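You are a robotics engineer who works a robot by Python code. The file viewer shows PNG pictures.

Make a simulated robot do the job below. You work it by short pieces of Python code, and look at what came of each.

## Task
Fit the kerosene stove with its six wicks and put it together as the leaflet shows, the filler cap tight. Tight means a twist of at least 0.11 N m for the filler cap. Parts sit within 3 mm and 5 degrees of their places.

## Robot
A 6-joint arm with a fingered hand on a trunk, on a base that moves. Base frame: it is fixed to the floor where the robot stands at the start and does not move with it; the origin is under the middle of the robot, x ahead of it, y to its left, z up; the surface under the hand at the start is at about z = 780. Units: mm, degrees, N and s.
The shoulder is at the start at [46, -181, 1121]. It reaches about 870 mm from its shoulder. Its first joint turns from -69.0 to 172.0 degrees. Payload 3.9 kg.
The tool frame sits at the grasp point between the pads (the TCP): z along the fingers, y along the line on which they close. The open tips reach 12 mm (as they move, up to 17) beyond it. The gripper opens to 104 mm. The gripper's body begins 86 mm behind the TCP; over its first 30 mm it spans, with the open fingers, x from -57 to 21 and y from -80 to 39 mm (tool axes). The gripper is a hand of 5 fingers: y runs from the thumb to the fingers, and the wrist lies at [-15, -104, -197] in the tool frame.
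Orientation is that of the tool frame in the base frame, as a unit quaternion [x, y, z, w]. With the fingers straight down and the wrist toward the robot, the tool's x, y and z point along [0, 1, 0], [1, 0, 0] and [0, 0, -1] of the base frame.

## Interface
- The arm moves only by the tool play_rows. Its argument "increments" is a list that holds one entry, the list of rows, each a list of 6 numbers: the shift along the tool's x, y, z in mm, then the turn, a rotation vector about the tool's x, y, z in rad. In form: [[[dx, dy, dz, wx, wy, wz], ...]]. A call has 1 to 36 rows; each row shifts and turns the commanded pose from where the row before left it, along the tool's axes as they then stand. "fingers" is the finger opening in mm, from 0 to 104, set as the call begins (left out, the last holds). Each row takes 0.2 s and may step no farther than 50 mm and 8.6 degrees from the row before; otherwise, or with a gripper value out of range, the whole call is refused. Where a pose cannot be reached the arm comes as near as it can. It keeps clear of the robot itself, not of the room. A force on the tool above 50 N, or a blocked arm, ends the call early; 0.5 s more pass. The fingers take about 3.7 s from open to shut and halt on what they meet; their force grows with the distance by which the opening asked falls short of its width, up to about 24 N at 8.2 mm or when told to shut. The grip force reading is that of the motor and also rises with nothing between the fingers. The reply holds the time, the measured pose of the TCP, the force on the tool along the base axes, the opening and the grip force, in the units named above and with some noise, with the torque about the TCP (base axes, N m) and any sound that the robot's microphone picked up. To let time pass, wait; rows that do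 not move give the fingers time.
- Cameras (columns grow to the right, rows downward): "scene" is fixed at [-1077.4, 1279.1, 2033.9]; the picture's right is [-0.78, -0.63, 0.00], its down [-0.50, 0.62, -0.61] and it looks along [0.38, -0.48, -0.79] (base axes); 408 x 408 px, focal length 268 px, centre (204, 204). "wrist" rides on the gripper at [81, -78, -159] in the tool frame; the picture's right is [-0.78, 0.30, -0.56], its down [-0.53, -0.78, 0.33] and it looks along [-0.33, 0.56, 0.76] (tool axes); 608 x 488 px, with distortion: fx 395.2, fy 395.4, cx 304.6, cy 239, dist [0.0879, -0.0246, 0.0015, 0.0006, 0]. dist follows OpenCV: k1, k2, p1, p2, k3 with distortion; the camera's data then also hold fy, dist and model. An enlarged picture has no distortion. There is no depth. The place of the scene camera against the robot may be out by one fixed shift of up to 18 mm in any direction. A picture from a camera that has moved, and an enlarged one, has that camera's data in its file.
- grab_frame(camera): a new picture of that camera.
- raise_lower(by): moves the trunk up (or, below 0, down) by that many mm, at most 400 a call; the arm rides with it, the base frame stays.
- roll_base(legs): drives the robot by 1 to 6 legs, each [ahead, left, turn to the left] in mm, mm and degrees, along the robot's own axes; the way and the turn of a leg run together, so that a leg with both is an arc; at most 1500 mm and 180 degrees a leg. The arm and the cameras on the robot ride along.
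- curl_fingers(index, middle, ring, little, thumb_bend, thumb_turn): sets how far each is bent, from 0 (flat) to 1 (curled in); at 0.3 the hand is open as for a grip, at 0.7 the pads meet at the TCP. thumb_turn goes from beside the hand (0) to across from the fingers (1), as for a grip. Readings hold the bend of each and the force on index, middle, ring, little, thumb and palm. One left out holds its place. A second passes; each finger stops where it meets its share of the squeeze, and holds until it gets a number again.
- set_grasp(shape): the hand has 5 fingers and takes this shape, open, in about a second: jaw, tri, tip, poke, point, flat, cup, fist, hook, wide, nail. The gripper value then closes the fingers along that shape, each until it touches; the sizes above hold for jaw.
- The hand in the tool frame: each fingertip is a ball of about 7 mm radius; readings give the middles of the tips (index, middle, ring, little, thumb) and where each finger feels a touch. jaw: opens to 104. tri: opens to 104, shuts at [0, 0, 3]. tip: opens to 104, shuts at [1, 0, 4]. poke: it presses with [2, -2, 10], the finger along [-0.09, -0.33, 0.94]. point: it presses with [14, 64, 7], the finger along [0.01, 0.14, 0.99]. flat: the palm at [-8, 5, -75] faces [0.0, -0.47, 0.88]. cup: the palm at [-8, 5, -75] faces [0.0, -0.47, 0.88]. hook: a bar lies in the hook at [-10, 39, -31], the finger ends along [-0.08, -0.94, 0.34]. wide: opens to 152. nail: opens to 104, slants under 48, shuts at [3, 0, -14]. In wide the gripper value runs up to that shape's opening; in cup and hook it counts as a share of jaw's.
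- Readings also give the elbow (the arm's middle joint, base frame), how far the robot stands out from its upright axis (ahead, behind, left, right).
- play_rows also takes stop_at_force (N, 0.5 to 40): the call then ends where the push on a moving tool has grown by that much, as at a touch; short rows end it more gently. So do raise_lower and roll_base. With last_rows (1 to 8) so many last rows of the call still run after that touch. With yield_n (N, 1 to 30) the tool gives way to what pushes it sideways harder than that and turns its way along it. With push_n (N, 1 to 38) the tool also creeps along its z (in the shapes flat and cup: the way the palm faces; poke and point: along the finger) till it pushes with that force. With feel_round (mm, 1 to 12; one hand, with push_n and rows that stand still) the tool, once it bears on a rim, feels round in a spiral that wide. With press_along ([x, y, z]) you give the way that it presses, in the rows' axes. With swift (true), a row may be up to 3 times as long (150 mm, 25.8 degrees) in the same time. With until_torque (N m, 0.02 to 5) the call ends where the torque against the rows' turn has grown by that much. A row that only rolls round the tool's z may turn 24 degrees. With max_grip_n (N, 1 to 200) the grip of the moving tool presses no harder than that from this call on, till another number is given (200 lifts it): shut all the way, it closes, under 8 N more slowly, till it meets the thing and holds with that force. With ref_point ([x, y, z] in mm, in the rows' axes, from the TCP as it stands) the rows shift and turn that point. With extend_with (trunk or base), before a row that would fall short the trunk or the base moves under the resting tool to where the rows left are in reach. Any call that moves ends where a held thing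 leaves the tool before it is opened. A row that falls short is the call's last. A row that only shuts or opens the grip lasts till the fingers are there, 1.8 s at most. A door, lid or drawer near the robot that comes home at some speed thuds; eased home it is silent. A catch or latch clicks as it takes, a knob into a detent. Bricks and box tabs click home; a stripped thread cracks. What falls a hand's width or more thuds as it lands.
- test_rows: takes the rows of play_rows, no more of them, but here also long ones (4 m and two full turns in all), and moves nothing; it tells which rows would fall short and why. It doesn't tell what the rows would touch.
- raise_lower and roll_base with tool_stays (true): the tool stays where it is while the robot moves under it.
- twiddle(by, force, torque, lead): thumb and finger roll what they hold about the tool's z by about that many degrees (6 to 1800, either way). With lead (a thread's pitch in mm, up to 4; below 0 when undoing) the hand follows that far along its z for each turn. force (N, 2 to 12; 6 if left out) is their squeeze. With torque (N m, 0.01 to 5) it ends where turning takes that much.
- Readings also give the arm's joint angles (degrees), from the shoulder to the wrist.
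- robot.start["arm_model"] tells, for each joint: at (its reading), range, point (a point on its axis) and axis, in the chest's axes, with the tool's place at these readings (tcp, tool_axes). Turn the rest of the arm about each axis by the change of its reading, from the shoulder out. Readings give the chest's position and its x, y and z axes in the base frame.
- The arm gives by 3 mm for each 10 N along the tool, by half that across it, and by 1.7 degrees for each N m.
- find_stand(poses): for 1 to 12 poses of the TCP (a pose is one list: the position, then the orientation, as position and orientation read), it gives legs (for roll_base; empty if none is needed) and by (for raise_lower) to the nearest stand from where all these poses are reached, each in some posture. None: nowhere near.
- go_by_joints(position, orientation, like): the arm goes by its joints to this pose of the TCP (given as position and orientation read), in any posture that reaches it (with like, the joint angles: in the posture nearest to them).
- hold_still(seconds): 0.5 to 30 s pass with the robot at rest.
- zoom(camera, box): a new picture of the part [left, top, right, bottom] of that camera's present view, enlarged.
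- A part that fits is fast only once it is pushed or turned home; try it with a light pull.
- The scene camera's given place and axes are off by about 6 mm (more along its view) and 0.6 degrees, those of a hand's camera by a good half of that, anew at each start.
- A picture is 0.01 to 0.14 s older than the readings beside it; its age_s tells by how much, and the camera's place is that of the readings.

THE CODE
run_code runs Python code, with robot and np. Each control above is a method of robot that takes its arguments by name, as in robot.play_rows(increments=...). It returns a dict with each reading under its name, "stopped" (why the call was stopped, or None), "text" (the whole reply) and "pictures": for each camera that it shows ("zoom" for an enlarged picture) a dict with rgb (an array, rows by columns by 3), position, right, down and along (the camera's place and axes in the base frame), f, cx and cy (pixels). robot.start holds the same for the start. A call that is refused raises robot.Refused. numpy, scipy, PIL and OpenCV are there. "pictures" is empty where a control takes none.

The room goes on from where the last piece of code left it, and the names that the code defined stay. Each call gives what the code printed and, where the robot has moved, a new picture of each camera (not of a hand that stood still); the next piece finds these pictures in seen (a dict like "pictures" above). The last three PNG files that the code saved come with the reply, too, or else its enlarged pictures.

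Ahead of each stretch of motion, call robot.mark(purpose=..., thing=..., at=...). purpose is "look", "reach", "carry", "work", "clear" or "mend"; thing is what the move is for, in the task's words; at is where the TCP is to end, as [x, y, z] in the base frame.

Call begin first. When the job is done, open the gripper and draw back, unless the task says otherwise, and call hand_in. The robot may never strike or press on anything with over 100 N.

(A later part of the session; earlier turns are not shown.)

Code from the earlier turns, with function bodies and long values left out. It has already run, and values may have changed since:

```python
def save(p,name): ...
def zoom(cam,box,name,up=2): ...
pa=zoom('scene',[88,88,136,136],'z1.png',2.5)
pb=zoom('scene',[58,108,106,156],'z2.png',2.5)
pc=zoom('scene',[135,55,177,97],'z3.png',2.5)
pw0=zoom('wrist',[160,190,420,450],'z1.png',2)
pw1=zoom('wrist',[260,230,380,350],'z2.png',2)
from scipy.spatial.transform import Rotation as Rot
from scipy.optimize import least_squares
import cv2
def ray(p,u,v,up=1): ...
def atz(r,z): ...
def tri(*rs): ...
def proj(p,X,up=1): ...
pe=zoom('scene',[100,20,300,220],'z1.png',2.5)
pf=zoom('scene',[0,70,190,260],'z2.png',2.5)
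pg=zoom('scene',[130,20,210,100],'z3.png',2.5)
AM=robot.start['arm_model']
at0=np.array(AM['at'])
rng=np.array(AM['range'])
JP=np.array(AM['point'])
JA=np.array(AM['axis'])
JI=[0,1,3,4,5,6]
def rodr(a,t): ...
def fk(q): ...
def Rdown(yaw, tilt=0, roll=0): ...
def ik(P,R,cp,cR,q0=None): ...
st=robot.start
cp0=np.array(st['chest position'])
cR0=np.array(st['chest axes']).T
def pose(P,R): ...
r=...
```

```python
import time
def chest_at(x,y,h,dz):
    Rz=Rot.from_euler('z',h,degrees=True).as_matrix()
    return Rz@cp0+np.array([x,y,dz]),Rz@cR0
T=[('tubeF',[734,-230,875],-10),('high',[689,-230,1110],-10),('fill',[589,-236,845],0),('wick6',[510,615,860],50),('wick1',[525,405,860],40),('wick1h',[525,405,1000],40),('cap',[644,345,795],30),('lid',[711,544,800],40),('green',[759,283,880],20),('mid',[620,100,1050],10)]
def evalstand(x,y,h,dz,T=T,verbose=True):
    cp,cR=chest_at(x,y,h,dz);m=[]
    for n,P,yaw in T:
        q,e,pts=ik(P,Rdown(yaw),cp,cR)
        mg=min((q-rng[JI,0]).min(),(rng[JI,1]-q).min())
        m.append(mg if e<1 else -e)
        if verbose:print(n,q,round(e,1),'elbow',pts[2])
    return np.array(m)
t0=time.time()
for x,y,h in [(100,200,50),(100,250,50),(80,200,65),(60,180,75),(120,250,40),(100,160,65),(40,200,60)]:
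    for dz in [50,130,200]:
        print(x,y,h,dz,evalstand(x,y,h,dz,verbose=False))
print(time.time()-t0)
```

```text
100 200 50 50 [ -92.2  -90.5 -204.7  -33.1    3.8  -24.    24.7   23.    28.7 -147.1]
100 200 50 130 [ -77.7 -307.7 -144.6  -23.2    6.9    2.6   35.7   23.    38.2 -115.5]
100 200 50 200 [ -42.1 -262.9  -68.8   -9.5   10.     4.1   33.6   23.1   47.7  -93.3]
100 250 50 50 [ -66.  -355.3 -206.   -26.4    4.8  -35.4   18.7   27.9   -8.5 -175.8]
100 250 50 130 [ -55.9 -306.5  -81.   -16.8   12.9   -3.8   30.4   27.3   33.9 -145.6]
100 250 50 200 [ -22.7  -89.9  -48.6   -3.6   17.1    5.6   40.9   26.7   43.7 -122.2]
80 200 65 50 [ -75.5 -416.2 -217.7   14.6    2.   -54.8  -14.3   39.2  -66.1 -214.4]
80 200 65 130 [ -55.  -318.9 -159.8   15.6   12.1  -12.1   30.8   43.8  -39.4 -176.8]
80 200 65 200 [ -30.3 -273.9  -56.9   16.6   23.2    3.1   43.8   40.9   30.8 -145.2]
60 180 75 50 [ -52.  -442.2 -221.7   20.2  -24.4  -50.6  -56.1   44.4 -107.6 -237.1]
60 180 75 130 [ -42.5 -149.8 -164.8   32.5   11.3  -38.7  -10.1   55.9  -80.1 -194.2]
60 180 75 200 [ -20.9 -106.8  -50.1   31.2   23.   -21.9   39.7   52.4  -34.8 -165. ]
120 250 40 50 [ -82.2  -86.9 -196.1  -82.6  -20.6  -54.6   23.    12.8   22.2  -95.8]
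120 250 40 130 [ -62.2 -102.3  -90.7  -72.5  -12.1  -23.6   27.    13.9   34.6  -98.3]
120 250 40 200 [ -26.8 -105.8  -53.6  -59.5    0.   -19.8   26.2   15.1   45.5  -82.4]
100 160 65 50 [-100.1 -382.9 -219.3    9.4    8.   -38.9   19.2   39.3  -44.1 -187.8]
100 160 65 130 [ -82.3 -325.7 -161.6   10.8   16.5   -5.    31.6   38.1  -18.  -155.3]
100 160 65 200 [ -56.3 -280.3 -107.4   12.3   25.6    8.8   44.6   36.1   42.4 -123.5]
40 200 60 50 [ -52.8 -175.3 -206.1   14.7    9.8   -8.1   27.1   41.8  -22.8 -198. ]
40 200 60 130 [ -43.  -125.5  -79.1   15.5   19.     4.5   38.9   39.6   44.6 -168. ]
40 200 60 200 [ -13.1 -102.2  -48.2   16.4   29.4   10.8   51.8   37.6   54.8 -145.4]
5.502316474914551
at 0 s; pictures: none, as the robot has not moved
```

```python
t0=time.time()
T2=[('tubeF',[734,-230,875],-15),('high',[660,-230,1050],-15),('tubeN',[645,-230,875],-15),('wick6',[510,615,860],50),('wick1',[525,405,860],40),('wick1h',[525,405,980],40)]
res=[]
for x in [-40,30,100]:
  for y in [150,250,330]:
    for h in [30,42,54]:
      for dz in [140,220]:
        m=evalstand(x,y,h,dz,T2,False);res.append((m.min(),x,y,h,dz,m))
res.sort(key=lambda r:-r[0])
for r in res[:12]:print(r)
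print(time.time()-t0)
evalstand(0,0,0,200);print();evalstand(100,150,0,200);print();evalstand(0,100,30,200)
```

```text
(np.float64(-25.050378888618848), -40, 250, 30, 140, array([-12.9, -25.1,  48.6, -17.8,  12.1,  10.1]))
(np.float64(-35.64541986966299), -40, 250, 30, 220, array([-35.6, -17.1,  49.9,   0. ,  13.7,  11.3]))
(np.float64(-36.775468009334254), -40, 250, 54, 220, array([-33. , -36.8,  -3.8,  22.3,  40.6,  23.4]))
(np.float64(-37.68927691602346), 30, 330, 30, 220, array([-26.3, -37.7,  49. , -22.6,  17.1,  14.7]))
(np.float64(-38.15814544932109), 30, 330, 54, 220, array([-38.2, -36.9,  -2.4,  20.3,  25. , -10.7]))
(np.float64(-40.06291888208148), 30, 330, 42, 220, array([-26.4, -40.1,  -7.4,   6.7,  29.5,  12.2]))
(np.float64(-40.58491022975576), -40, 250, 54, 140, array([-11.3, -40.6, -29.9,  22.2,  28.4,  15.7]))
(np.float64(-41.90120328639656), 30, 330, 42, 140, array([ -4.6, -41.9, -28.4,   3.7,  17.3,   4.3]))
(np.float64(-42.68441382075723), -40, 250, 42, 220, array([-29.6, -42.7,  33.6,  10. ,  28.3,  27.7]))
(np.float64(-42.835057465827695), -40, 330, 42, 140, array([-42.8, -11.6,  30.4,  14. ,  28.1,  16.1]))
(np.float64(-46.03708956929165), -40, 330, 30, 140, array([-46. ,  -5.9,  38.5,   0.7,  24.5,  12. ]))
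(np.float64(-46.89341937367235), -40, 150, 30, 140, array([ 47.9, -26.7,  51.6, -46.9,   2.3,  -3. ]))
7.187443256378174
tubeF [ 64.6  -1.5  18.7 -11.6 -39.6  17.5] 0.0 elbow [ 338.2 -173.6 1165.5]
high [ 60.4  -2.2  74.   -8.1 -90.2   8.6] 0.0 elbow [ 326.  -169.5 1144.7]
fill [ 26.8   1.   81.1   1.1 -63.1  -0.2] 0.0 elbow [ 181.2 -187.9 1018.5]
wick6 [  54.5  -23.     2.   107.6  -45.4 -125.1] 370.0 elbow [ 287.3  -52.6 1134.4]
wick1 [  56.8  -23.     2.   104.   -33.3 -118.3] 204.8 elbow [ 294.6  -52.6 1144.2]
wick1h [ 74.1 -23.    2.   77.5 -49.7 -74.9] 232.2 elbow [ 336.1  -52.6 1226.9]
cap [  59.3  -23.     2.   164.     3.5 -172. ] 153.3 elbow [ 302.3  -52.6 1155.7]
lid [  60.1  -23.     2.1  120.9  -24.6 -134.7] 342.3 elbow [ 304.4  -52.6 1158.9]
green [  67.5  -23.     9.9  164.    18.6 -170.2] 128.9 elbow [ 323.2  -52.6 1193.9]
mid [ 60.8 -23.   59.    1.5 -84.3   1.8] 91.3 elbow [ 306.5  -52.6 1162.3]

tubeF [ 38.8  15.9  64.7  11.4 -59.6   3.7] 0.0 elbow [ 334.7 -122.5 1064.2]
high [ 45.7  24.9  98.3  19.1 -99.2  10.6] 0.0 elbow [ 353.2 -171.2 1103.2]
fill [  8.1  29.   96.8  26.9 -59.4   3.8] 0.0 elbow [ 176.9 -192.4 1032.3]
wick6 [  48.9  -23.     2.   103.6  -46.8 -125.7] 255.7 elbow [ 367.9   97.4 1111.7]
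wick1 [ 33.8 -23.   51.9  41.2 -64.5 -53.1] 172.3 elbow [ 305.8   97.4 1061. ]
wick1h [ 35.7 -23.   78.2  40.7 -90.9 -32.7] 208.2 elbow [ 314.4   97.4 1066.5]
cap [ 61.1 -23.    2.   41.6 -25.  -52.8] 88.5 elbow [ 407.2   97.4 1163.5]
lid [  55.9  -23.     2.   122.5  -20.3 -140.7] 194.7 elbow [ 392.    97.4 1140.7]
green [ 72.3 -23.    2.    6.5 -31.3  -8.8] 53.8 elbow [ 432.9   97.4 1217.5]
mid [  35.   -23.   109.5   -8.8 -103.3  -11.7] 42.9 elbow [ 311.1   97.4 1064.4]

tubeF [ 20.   46.9  63.9  29.4 -50.2  27.9] 0.0 elbow [ 317.5 -205.8 1106.9]
high [  7.8  84.5  93.2  59.1 -69.8  47.9] 28.2 elbow [ 320.5 -305.3 1289.8]
fill [-34.1  69.2  92.2  17.2 -25.   74.6] 0.0 elbow [ 236.  -331.  1213.9]
wick6 [ 67.8 -23.    7.8  17.9 -25.6 -20.5] 92.8 elbow [ 306.8  216.4 1195.4]
wick1 [ 35.  -23.   65.2 -16.1 -58.2  -2.2] 17.5 elbow [ 209.   159.9 1064.3]
wick1h [ 43.6 -23.   80.5  -9.7 -83.6  -5.2] 39.9 elbow [ 240.7  178.2 1092. ]
cap [ 50.6 -11.   28.4 -18.8 -35.8  16.6] 0.0 elbow [ 308.8  140.8 1103.6]
lid [ 63.7 -17.    4.7 -37.1 -13.8  32.7] 131.1 elbow [ 322.9  188.3 1168.9]
green [ 69.9  -2.2   8.2 -14.5 -33.6  21.1] 7.2 elbow [ 389.   129.1 1193.7]
mid [  32.5   10.7  111.6   -1.3 -101.3   17.9] 0.0 elbow [ 302.    -7.  1038.6]
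at 0 s; pictures: none, as the robot has not moved
```

```python
LAST={'r':robot.start}
def show(r,keys=('t','position','orientation','force','torque','finger_gap','grasp_force','finger forces','joint angles','robot x, y, heading')):
    LAST['r']=r
    print('stopped:',r['stopped'],'|',' '.join(f"{k}={r.get(k)}" for k in keys))
    std={'stopped','text','t','position','orientation','force','torque','finger_gap','grasp_force','shape','bend','finger forces','fingertips','joint angles','elbow','trunk travel left (down, up)','robot x, y, heading','stands out','chest position','chest axes','pictures'}
    ex={k:v for k,v in r.items() if k not in std}
    if ex:print('   extra:',ex)
    return r
for i in range(3):
    g=robot.grab_frame(camera='wrist');print(g['text'][:200],g['pictures']['wrist']['position'],g['pictures']['wrist']['along']*1000)
robot.mark(purpose='reach',thing='filler cap',at=[644,345,797])
r=robot.raise_lower(by=165);print(r['text']);LAST['r']=r
pc2=zoom('scene',[135,55,177,97],'z1.png',2.5)
```

```text
taken [ 518.2  -51.4 1163.1] [ 555.  -333.5 -762. ]
taken [ 518.2  -51.4 1163.1] [ 555.  -333.5 -762. ]
taken [ 518.2  -51.4 1163.1] [ 555.  -333.5 -762. ]
t: 2.6
position: [595.5, -133.9, 1169.2]
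orientation: [0.706, 0.708, -0.001, 0.0]
force: [-0.3, -0.1, 0.5]
torque: [0.0, -0.01, -0.02]
finger_gap: 103.4
grasp_force: 0.0
shape: jaw
bend: [0.3, 0.3, 0.3, 0.3, 0.3, 0.97]
finger forces: [0.0, 0.0, 0.0, 0.0, 0.1, 0.0]
fingertips: [[6.5, 57.8, 2.8], [-11.4, 59.8, 4.0], [-28.3, 59.0, 0.1], [-42.7, 56.5, -19.4], [0.4, -58.7, 1.8]]
joint angles: [56.1, -15.4, 0.0, 89.7, -15.5, -108.2, -0.1]
elbow: [294.3, -94.4, 1135.3]
trunk travel left (down, up): [-396.0, 62.0]
robot x, y, heading: [-0.1, 1.1, 0.1]
stands out: [672.0, 284.0, 284.0, 284.0]
chest position: [-24.8, -1.9, 1291.8]
chest axes: [[0.9999, 0.0, -0.0131], [0.0, 1.0, 0.0014], [0.0131, -0.0014, 0.9999]]
at 3 s; pictures: scene, wrist, z1.png
```

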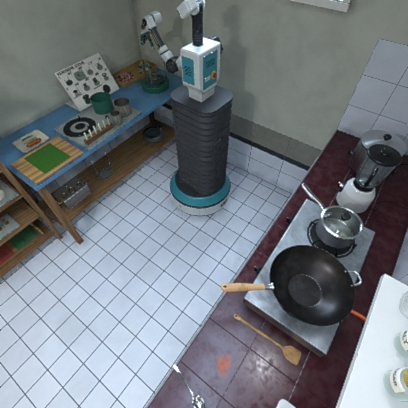

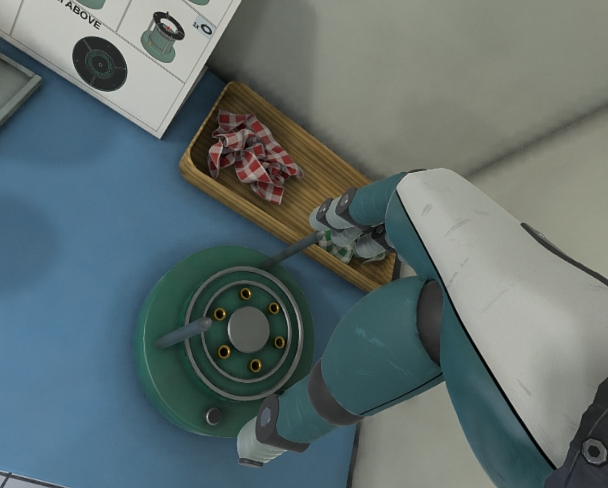

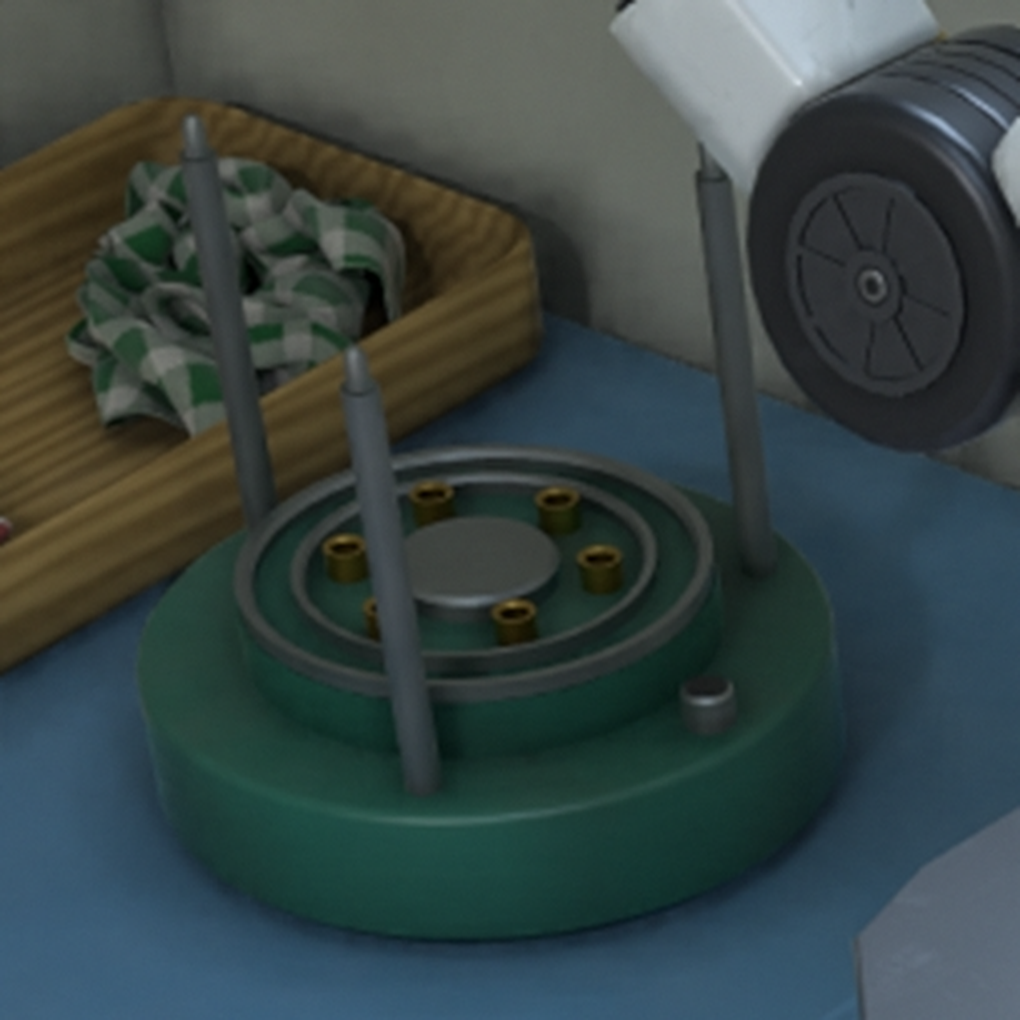

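```python
_zoom=zoom
def zoom(cam,box,name,up=2):
    p=_zoom(cam,box,name,up); r=LAST['r']
    p['cam']=cam;p['up']=up;p['tcp']=np.array(r['position']);p['R']=Rot.from_quat(r['orientation']).as_matrix()
    return p
pw2=zoom('wrist',[185,278,310,378],'z1.png',2)
pw3=zoom('wrist',[175,385,250,445],'z2.png',2)
pw4=zoom('wrist',[100,225,375,445],'z3.png',2)
for p in [pw2,robot.start['pictures']['wrist']]:
    r=LAST['r'] if p is pw2 else robot.start
    R=Rot.from_quat(r['orientation']).as_matrix()
    print(R.T@(p['position']-r['position']),R.T@p['right']*1000,R.T@p['down']*1000,R.T@p['along']*1000)
```

```text
[  82.8  -78.2 -158.1] [-776.8  295.2 -556.2] [-533.4 -778.   332. ] [-334.8  554.5  761.9]
[  83.3  -78.4 -157.3] [-776.   295.3 -557.2] [-534.6 -776.9  332.7] [-334.6  556.1  760.7]
at 3 s; pictures: z1.png, z2.png, z3.png
```

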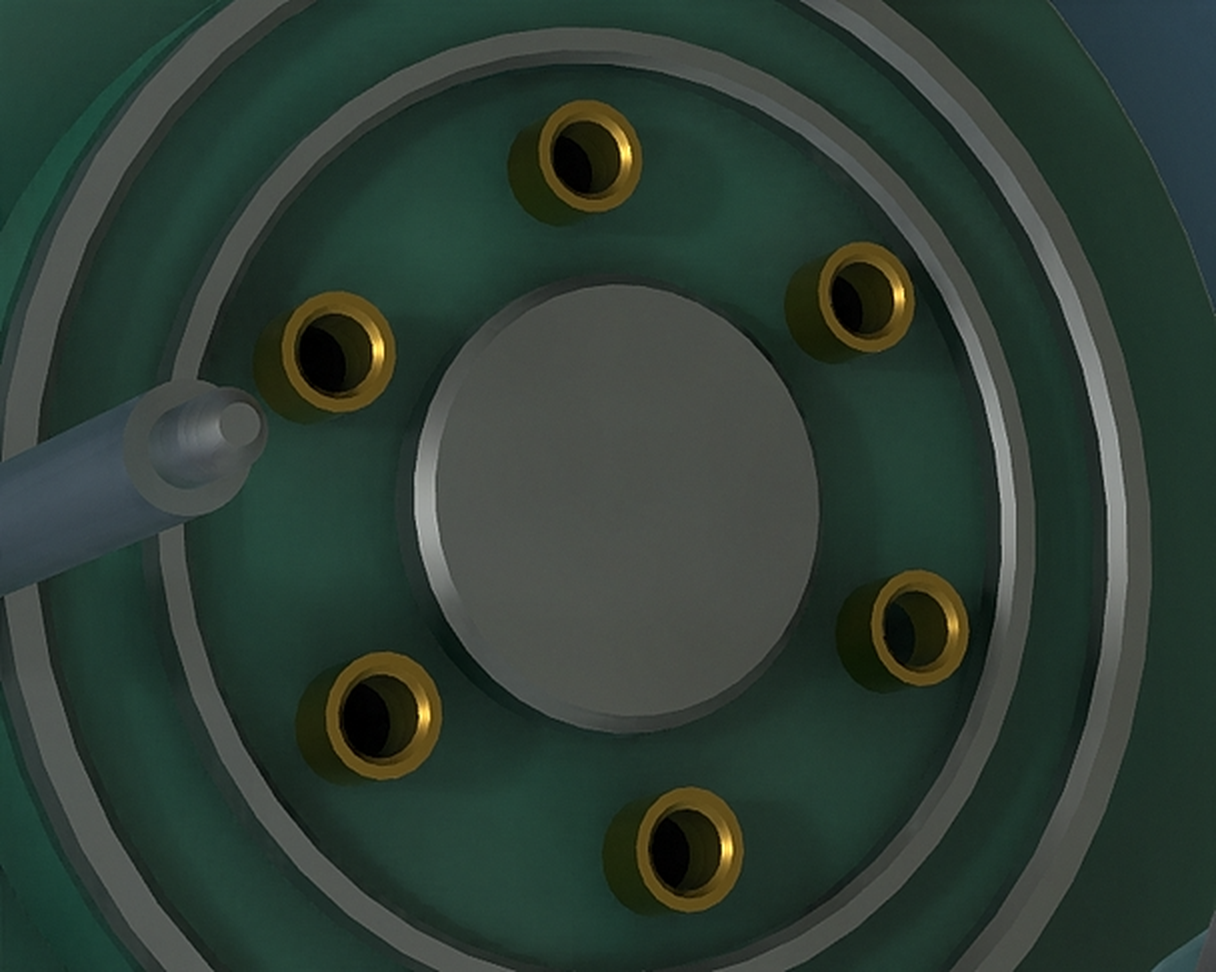

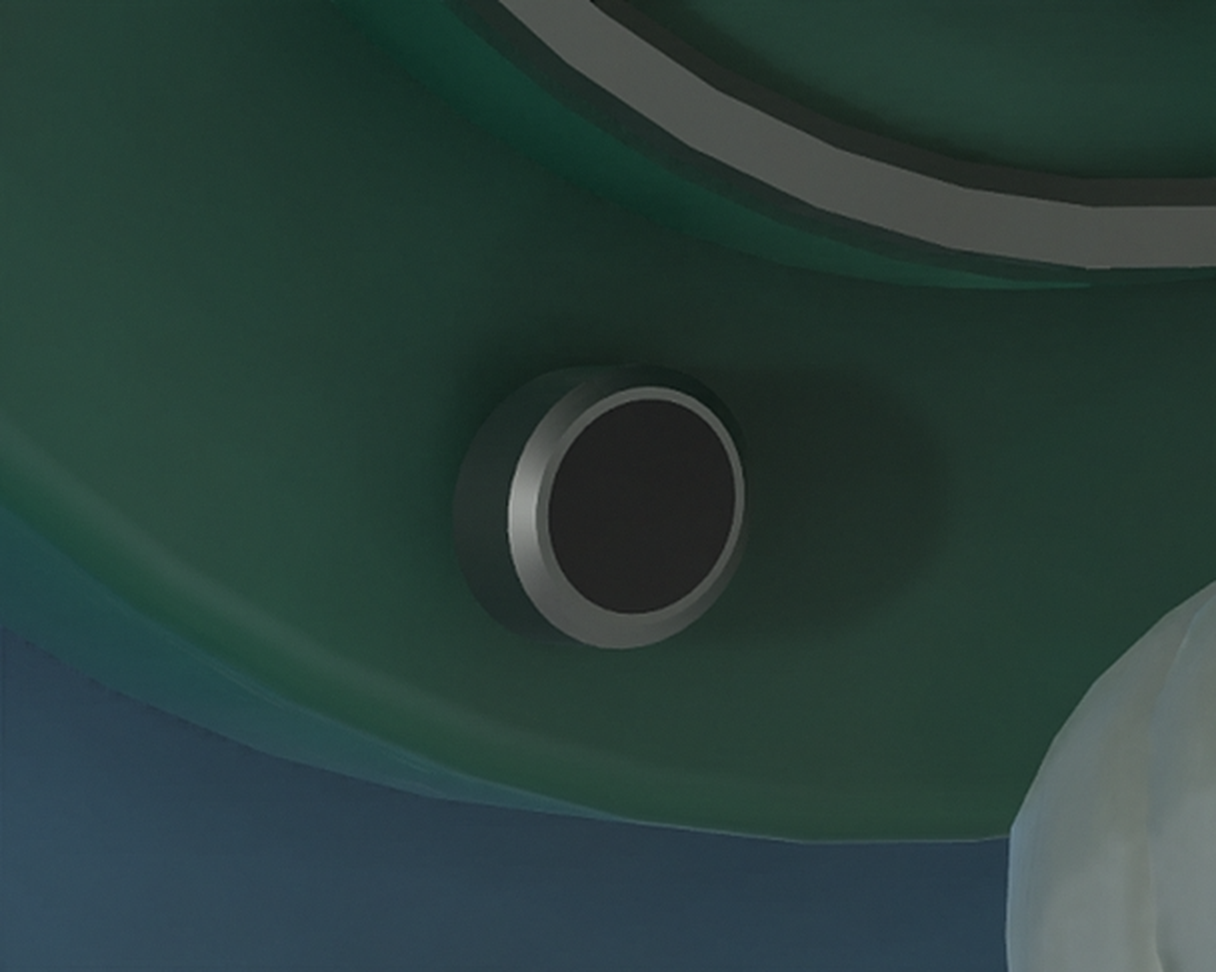

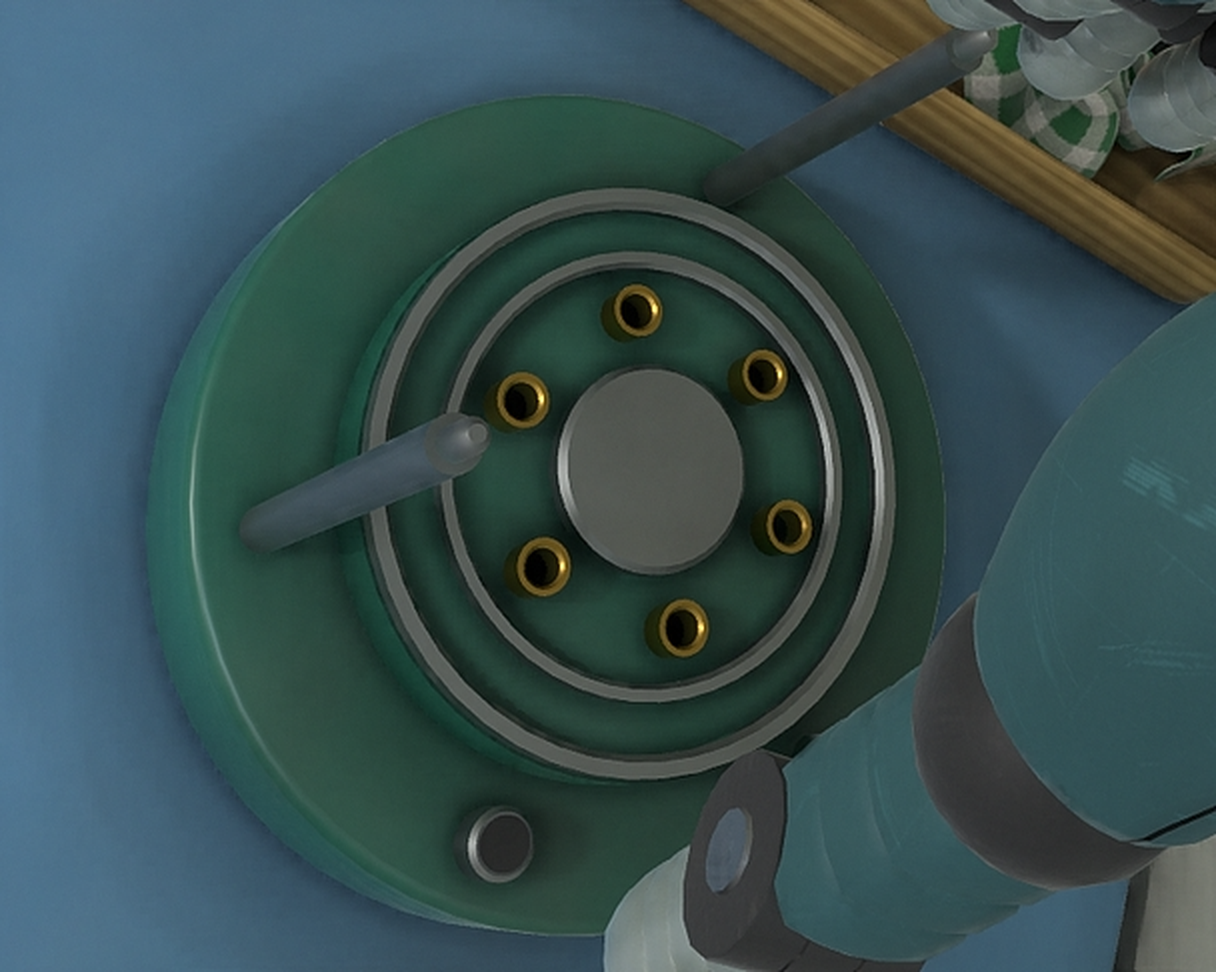

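```python
def ry(p,u,v): return ray(p,u,v,p['up'])
for p,u in [(pa,2.5),(pb,2.5),(pc,2.5),(pc2,2.5)]: p['up']=u;p['cam']='scene'
for p in [pw0,pw1]:
    p['up']=2;p['cam']='wrist';p['tcp']=np.array(robot.start['position']);p['R']=Rot.from_quat(robot.start['orientation']).as_matrix()
OBS=[]
def ob(p,**k):
    for n,uv in k.items(): OBS.append((n,p,uv))
ob(pc2,tF=(344,545),tA=(432,492),tB=(557,498),tC=(600,556),tD=(514,611),P1=(353,347),P2=(192,117),neck=(707,686))
ob(pc,P3=(709,136))
ob(pw1,tF=(590,235.5),tA=(865,398.5),tD=(428.5,829),P1=(554,372))
ob(pw2,tF=(590.5,155.5),tA=(867,297),tB=(920,628),tC=(690.5,849),tD=(384.5,716),tE=(339,351.5),P1=(240,423))
ob(pw3,neck=(642,506))
ob(pw4,P2=(988,39))
def trin(n,cam=None): return tri(*[ry(p,*uv) for m,p,uv in OBS if m==n and (cam is None or p['cam']==cam)])
for n in ['tF','tA','tB','tC','tD','P1','P2','neck']:
    x,e=trin(n);print(n,x,np.array(e), trin(n,'wrist')[0] if n in('tF','tA','tD','P1') else '')
def fitcircle(p,uvs,z):
    X=np.array([atz(ry(p,*uv),z)[:2] for uv in uvs])
    A=np.c_[2*X,np.ones(len(X))];s=np.linalg.lstsq(A,(X**2).sum(1),rcond=None)[0]
    r=np.sqrt(s[2]+s[0]**2+s[1]**2)
    return s[:2],round(r,2),round(float(np.std(np.linalg.norm(X-s[:2],axis=1))),2)
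print('tank bottom',[fitcircle(pc2,[(175,835),(220,885),(300,920),(400,938),(500,940),(600,928),(700,895),(780,848),(830,790)],z) for z in (776,780,784)])
print('tank top',fitcircle(pw4,[(540,95),(700,127),(850,240),(925,400),(945,530),(400,135),(560,935),(300,210)],828))
print('neck',fitcircle(pw3,[(650,399),(735,495),(635,614),(548,515)],843),fitcircle(pw3,[(508,520),(612,648),(540,612),(700,612),(560,405)],840))
print('tube',fitcircle(pw2,[(690,786),(744,848),(690,912),(637,850)],860),'disc',fitcircle(pw2,[(615,284),(819,510),(640,717),(436,490)],858))
print('ring1 out',fitcircle(pw4,[(640,251),(842,480),(660,702),(444,480)],857),'ring2 out',fitcircle(pw4,[(620,187),(895,490),(650,778),(368,470)],857))
for z in (783,):
  print('cap',fitcircle(pa,[(371,650),(385,661),(400,664),(435,654),(446,635)],z))
  print('inner',fitcircle(pa,[(548,765),(575,788),(620,796),(670,788),(710,766),(731,730)],z))
  print('outer',fitcircle(pa,[(710,617),(760,617),(820,605),(880,578),(920,545),(933,510)],z))
  print('green',fitcircle(pa,[(150,520),(200,552),(300,568),(400,555),(470,525),(530,478),(552,430)],z))
for z in (875,885,895):
  print(z,'inner',fitcircle(pa,[(477,548),(510,498),(590,477),(650,490),(673,520),(645,568),(560,592),(500,580)],z),'outer',fitcircle(pa,[(547,315),(600,243),(740,205),(840,226),(877,275),(830,345),(690,388),(590,368)],z),'green',fitcircle(pa,[(41,215),(100,132),(300,79),(420,98),(476,165),(420,255),(220,313),(90,285)],z))
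for z in (797,801,805):print(z,atz(ry(pa,397,603),z))
```

```text
tF [ 728.6 -205.3  860.1] [0.2 0.7 0.6] [ 730.6 -206.8  856.5]
tA [ 731.3 -250.8  860.3] [0.7 0.7 0.8] [ 733.7 -252.6  856.3]
tB [ 693.9 -276.5  860. ] [0.8 0.8] 
tC [ 653.  -256.7  859.8] [1. 1.] 
tD [ 650.1 -211.   859.4] [0.7 0.3 0.7] [ 650.7 -211.3  858. ]
P1 [ 632.6 -144.3  982.1] [0.4 0.8 0.4] [ 634.  -145.5  978.9]
P2 [ 791.  -221.7  984.4] [0.8 0.8] 
neck [ 586.1 -238.8  841.7] [1.2 1.2] 
tank bottom [(array([ 701.1, -239.1]), np.float64(125.0), 0.6), (array([ 695.4, -234.3]), np.float64(124.61), 0.6), (array([ 689.8, -229.5]), np.float64(124.21), 0.6)]
tank top (array([ 691.3, -230.2]), np.float64(123.08), 0.64)
neck (array([ 586.6, -237.2]), np.float64(7.1), 0.0) (array([ 586.5, -237.6]), np.float64(9.14), 0.02)
tube (array([ 653.6, -255.8]), np.float64(7.75), 0.03) disc (array([ 691.4, -230.6]), np.float64(28.23), 0.11)
ring1 out (array([ 691.4, -230.5]), np.float64(64.02), 0.35) ring2 out (array([ 691.4, -229.9]), np.float64(83.94), 0.11)
cap (array([645.6, 344. ]), np.float64(13.54), 0.14)
inner (array([533.8, 330.2]), np.float64(32.97), 0.09)
outer (array([603.4, 210.5]), np.float64(62.85), 0.32)
green (array([763.5, 280.5]), np.float64(77.64), 0.34)
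875 inner (array([523.9, 336.5]), np.float64(33.94), 0.45) outer (array([601.5, 208.4]), np.float64(58.83), 0.44) green (array([784.3, 268.8]), np.float64(79.01), 1.05)
885 inner (array([510.1, 344.6]), np.float64(33.65), 0.44) outer (array([587. , 217.6]), np.float64(58.32), 0.43) green (array([768.2, 277.6]), np.float64(78.33), 1.04)
895 inner (array([496.3, 352.7]), np.float64(33.36), 0.44) outer (array([572.5, 226.9]), np.float64(57.82), 0.43) green (array([752.1, 286.3]), np.float64(77.64), 1.03)
797 [648.6 342.  797. ]
801 [643. 345. 801.]
805 [637.4 348.  805. ]
at 3 s; pictures: none, as the robot has not moved
```

```python
hj=zoom('scene',[130,5,185,60],'z1.png',2.5)
r=robot.set_grasp(shape='tip');print(r['text']);LAST['r']=r
ht=zoom('scene',[130,5,185,60],'z2.png',2.5)
```

```text
t: 3.5
position: [595.5, -133.3, 1170.3]
orientation: [0.707, 0.708, -0.001, 0.0]
force: [0.3, -0.8, 0.6]
torque: [0.02, -0.04, 0.01]
finger_gap: 104.0
grasp_force: 0.1
shape: tip
bend: [0.3, 0.9, 0.92, 0.93, 0.3, 0.97]
finger forces: [0.0, 0.1, 0.0, 0.0, 0.0, 0.0]
fingertips: [[0.5, 57.4, 3.1], [-9.6, -2.8, -43.1], [-25.0, -7.0, -50.2], [-37.2, -8.6, -57.1], [0.4, -58.7, 1.8]]
joint angles: [56.1, -15.5, 0.0, 89.7, -15.6, -108.2, -0.1]
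elbow: [292.7, -93.4, 1137.7]
trunk travel left (down, up): [-396.0, 62.0]
robot x, y, heading: [-0.1, 1.1, 0.1]
stands out: [663.0, 284.0, 284.0, 284.0]
chest position: [-24.9, -1.9, 1291.7]
chest axes: [[0.9999, 0.0, -0.013], [0.0, 1.0, 0.0014], [0.013, -0.0014, 0.9999]]
at 4 s; pictures: scene, wrist, z1.png, z2.png
```

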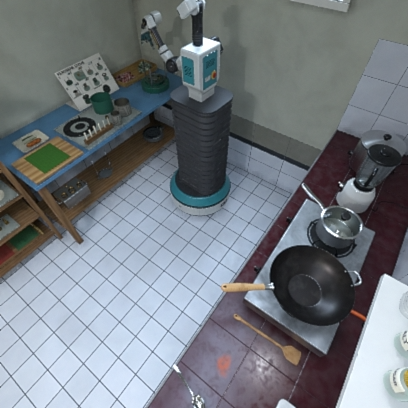

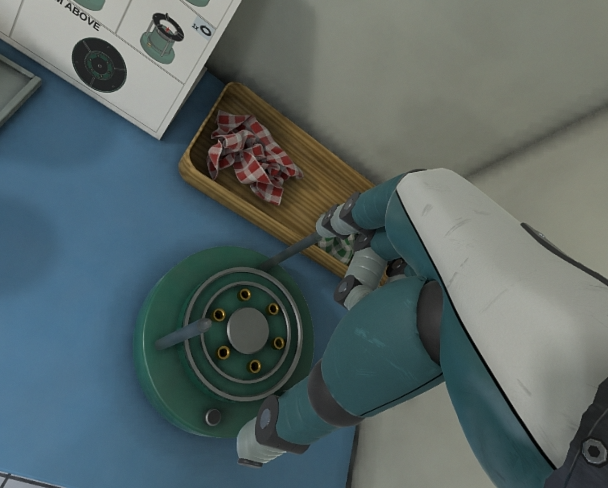

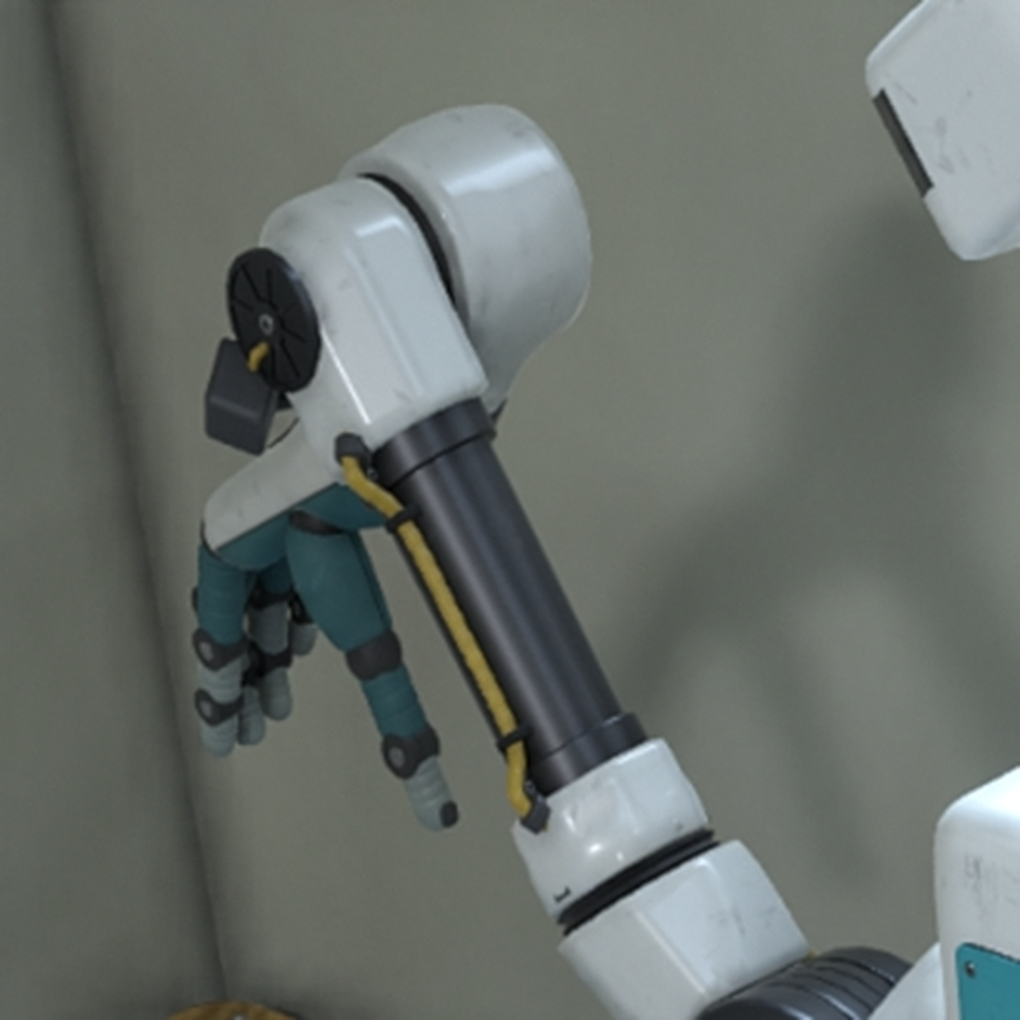

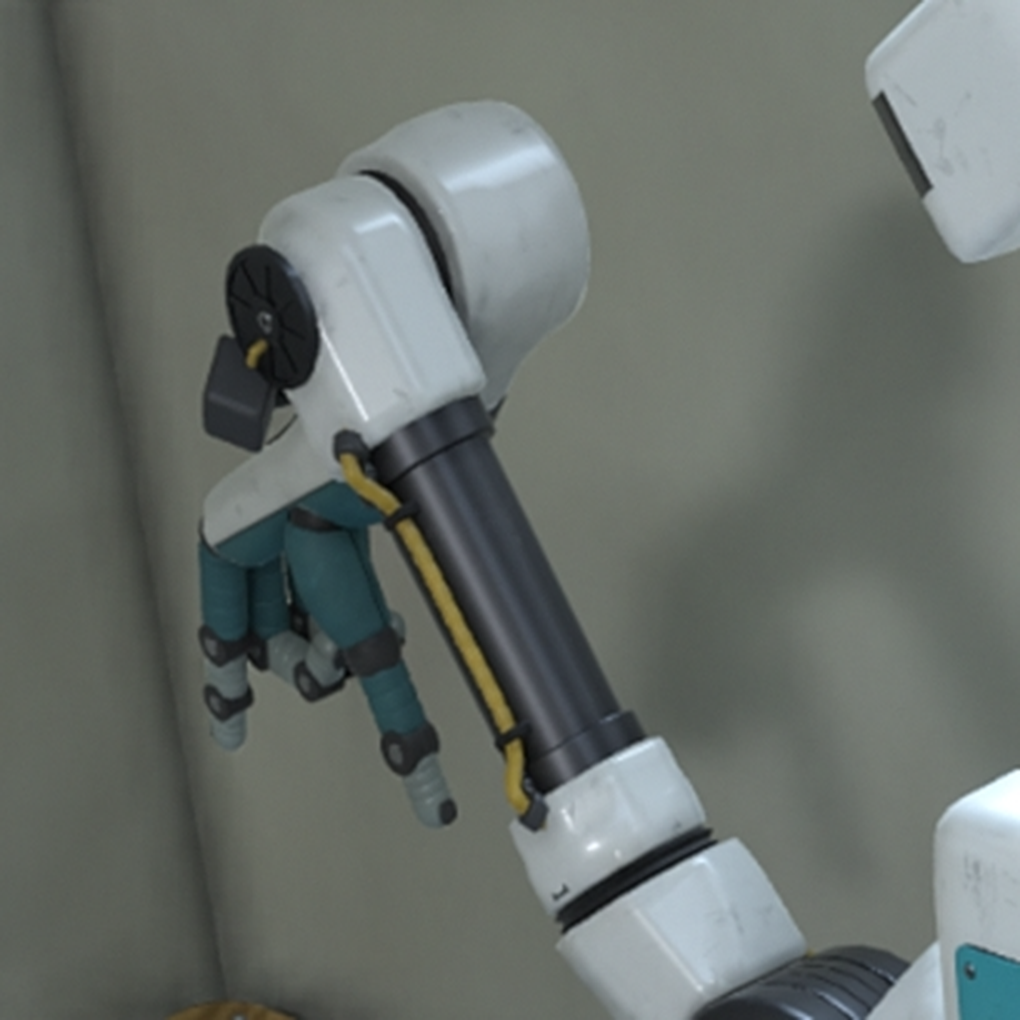

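```python
def cur():
    r=LAST['r'];return np.array(r['position']),Rot.from_quat(r['orientation']).as_matrix()
def chest():
    r=LAST['r'];return np.array(r['chest position']),np.array(r['chest axes']).T
def basepose(): return np.array(LAST['r']['robot x, y, heading'])
def Rz(h): return Rot.from_euler('z',h,degrees=True).as_matrix()
def chest_for(x,y,h):
    cp,cR=chest();b=basepose();D=Rz(h-b[2])
    return D@(cp-[b[0],b[1],0])+[x,y,0],D@cR
def ride(x,y,h,P=None):
    b=basepose();P=cur()[0] if P is None else np.array(P)
    return Rz(h-b[2])@(P-[b[0],b[1],0])+[x,y,0]
def chk(stand,P,R):
    cp,cR=chest_for(*stand);q,e,pts=ik(P,R,cp,cR);print(stand,np.array(P),'q',q,'err',round(e,1),'elbow',pts[2])
def leg_to(x,y,h):
    b=basepose();d=(Rz(-b[2])@np.array([x-b[0],y-b[1],0]))[:2];t=np.radians(h-b[2])
    V=np.eye(2) if abs(t)<1e-4 else np.array([[np.sin(t),-(1-np.cos(t))],[1-np.cos(t),np.sin(t)]])/t
    a=np.linalg.solve(V,d);return [float(a[0]),float(a[1]),float(h-b[2])]
for s in [(100,280,25),(100,240,30),(100,330,15)]:
    chk(s,[645,344,795],Rdown(-10));chk(s,[645,344,960],Rdown(-10));print(ride(*s))
for s in [(100,0,0),(80,0,0),(80,-20,0)]:
    for P in [[587,-238,840],[587,-238,950],[731,-250,875],[650,-211,1080],[691,-230,1110]]:chk(s,P,Rdown(0))
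print(leg_to(100,280,25))
robot.mark(purpose='reach',thing='filler cap',at=[645,344,797])
r=show(robot.roll_base(legs=[leg_to(100,280,25)]))
```

```text
(100, 280, 25) [645 344 795] q [ 15.2 -15.3  75.8 -39.8 -62.7  44.6] err 0.0 elbow [250.3 244.6 990.6]
(100, 280, 25) [645 344 960] q [ 23.4 -20.9  96.3 -40.8 -86.4  28.1] err 0.0 elbow [ 272.2  288.6 1018.6]
[ 696.8  408.9 1170.3]
(100, 240, 30) [645 344 795] q [ 16.5 -14.5  73.7 -41.5 -64.4  50.3] err 0.0 elbow [261.5 217.6 992.1]
(100, 240, 30) [645 344 960] q [ 24.6 -19.7  94.3 -42.3 -87.6  33.2] err 0.0 elbow [ 279.6  260.9 1019.3]
[ 683.3  420.4 1170.3]
(100, 330, 15) [645 344 795] q [ 15.8 -19.   74.2 -38.9 -58.8  35.8] err 0.0 elbow [238.2 289.2 997.8]
(100, 330, 15) [645 344 960] q [ 25.  -23.   94.5 -35.6 -85.   20.1] err 11.8 elbow [ 273.5  320.7 1026.8]
[ 710.1  353.3 1170.3]
(100, 0, 0) [ 587 -238  840] q [  8.3   1.5 101.    1.4 -71.7   0.2] err 0.0 elbow [ 185.8 -191.4  968.1]
(100, 0, 0) [ 587 -238  950] q [ 15.7   1.9 113.7   1.8 -91.8   0.7] err 0.0 elbow [ 227.  -193.8  980.4]
(100, 0, 0) [ 731 -250  875] q [ 35.4   2.3  67.5   2.7 -65.3  -1.1] err 0.0 elbow [ 325.1 -196.8 1037.5]
(100, 0, 0) [ 650 -211 1080] q [  39.3   -3.9  104.7   -4.  -106.3   -1.1] err 0.0 elbow [ 341.5 -160.6 1052.8]
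(100, 0, 0) [ 691 -230 1110] q [  47.7   -0.1   94.4   -0.  -104.5   -0.1] err 0.0 elbow [ 374.7 -182.9 1088.6]
(80, 0, 0) [ 587 -238  840] q [ 11.7   1.4  96.7   1.4 -70.8   0.1] err 0.0 elbow [ 184.8 -190.8  973. ]
(80, 0, 0) [ 587 -238  950] q [ 18.7   1.7 109.3   1.7 -90.4   0.5] err 0.0 elbow [ 223.1 -192.9  986.8]
(80, 0, 0) [ 731 -250  875] q [ 39.7   2.2  60.    2.5 -62.2  -1.4] err 0.0 elbow [ 323.9 -195.9 1054.4]
(80, 0, 0) [ 650 -211 1080] q [  41.6   -3.6   99.7   -3.6 -103.7   -0.7] err 0.0 elbow [ 331.1 -162.5 1062.1]
(80, 0, 0) [ 691 -230 1110] q [  50.2   -0.1   88.9   -0.  -101.5   -0.1] err 0.0 elbow [ 363.3 -182.9 1100.2]
(80, -20, 0) [ 587 -238  840] q [ 11.7  -2.2  96.7  -2.  -70.8  -0.4] err 0.0 elbow [ 185.2 -190.5  973.3]
(80, -20, 0) [ 587 -238  950] q [ 19.   -2.7 109.   -2.5 -90.4  -1. ] err 0.0 elbow [ 224.5 -187.4  987.6]
(80, -20, 0) [ 731 -250  875] q [ 39.4  -0.1  60.5  -0.  -62.3  -0.1] err 0.0 elbow [ 322.7 -202.9 1052.9]
(80, -20, 0) [ 650 -211 1080] q [  41.6   -7.3   99.3   -7.4 -103.3   -1.3] err 0.0 elbow [ 330.1 -161.4 1064. ]
(80, -20, 0) [ 691 -230 1110] q [  50.2   -3.2   88.8   -3.1 -101.4   -0. ] err 0.0 elbow [ 363.  -184.9 1100.5]
[159.56359888398063, 252.46737835160116, 24.9]
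stopped: None | t=6.2 position=[692.9, 406.8, 1170.2] orientation=[0.536, 0.844, 0.0, -0.001] force=[-1.0, 0.2, -0.2] torque=[0.02, 0.02, 0.02] finger_gap=103.9 grasp_force=0.0 finger forces=[0.0, 0.0, 0.1, 0.0, 0.1, 0.0] joint angles=[56.2, -15.4, 0.0, 89.7, -15.3, -108.3, 0.1] robot x, y, heading=[94.4, 275.1, 25.1]
at 6 s; pictures: scene, wrist
```

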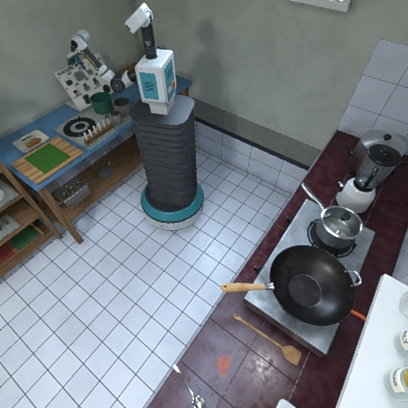

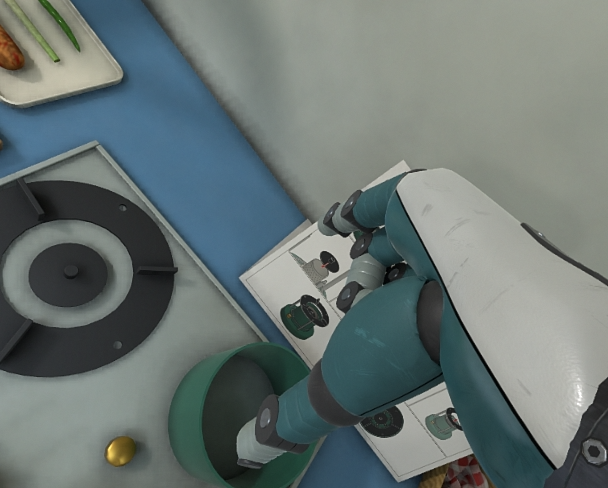

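```python
print(LAST['r']['position'],seen['wrist']['position'])
q1=zoom('wrist',[83,421,158,481],'z1.png',2)
q2=zoom('wrist',[0,175,255,380],'z2.png',2)
q3=zoom('wrist',[15,230,125,318],'z3.png',2)
print(q1['position'])
```

```text
[692.9, 406.8, 1170.2] [ 588.   448.7 1329. ]
[ 588.   448.7 1329. ]
at 6 s; pictures: z1.png, z2.png, z3.png
```

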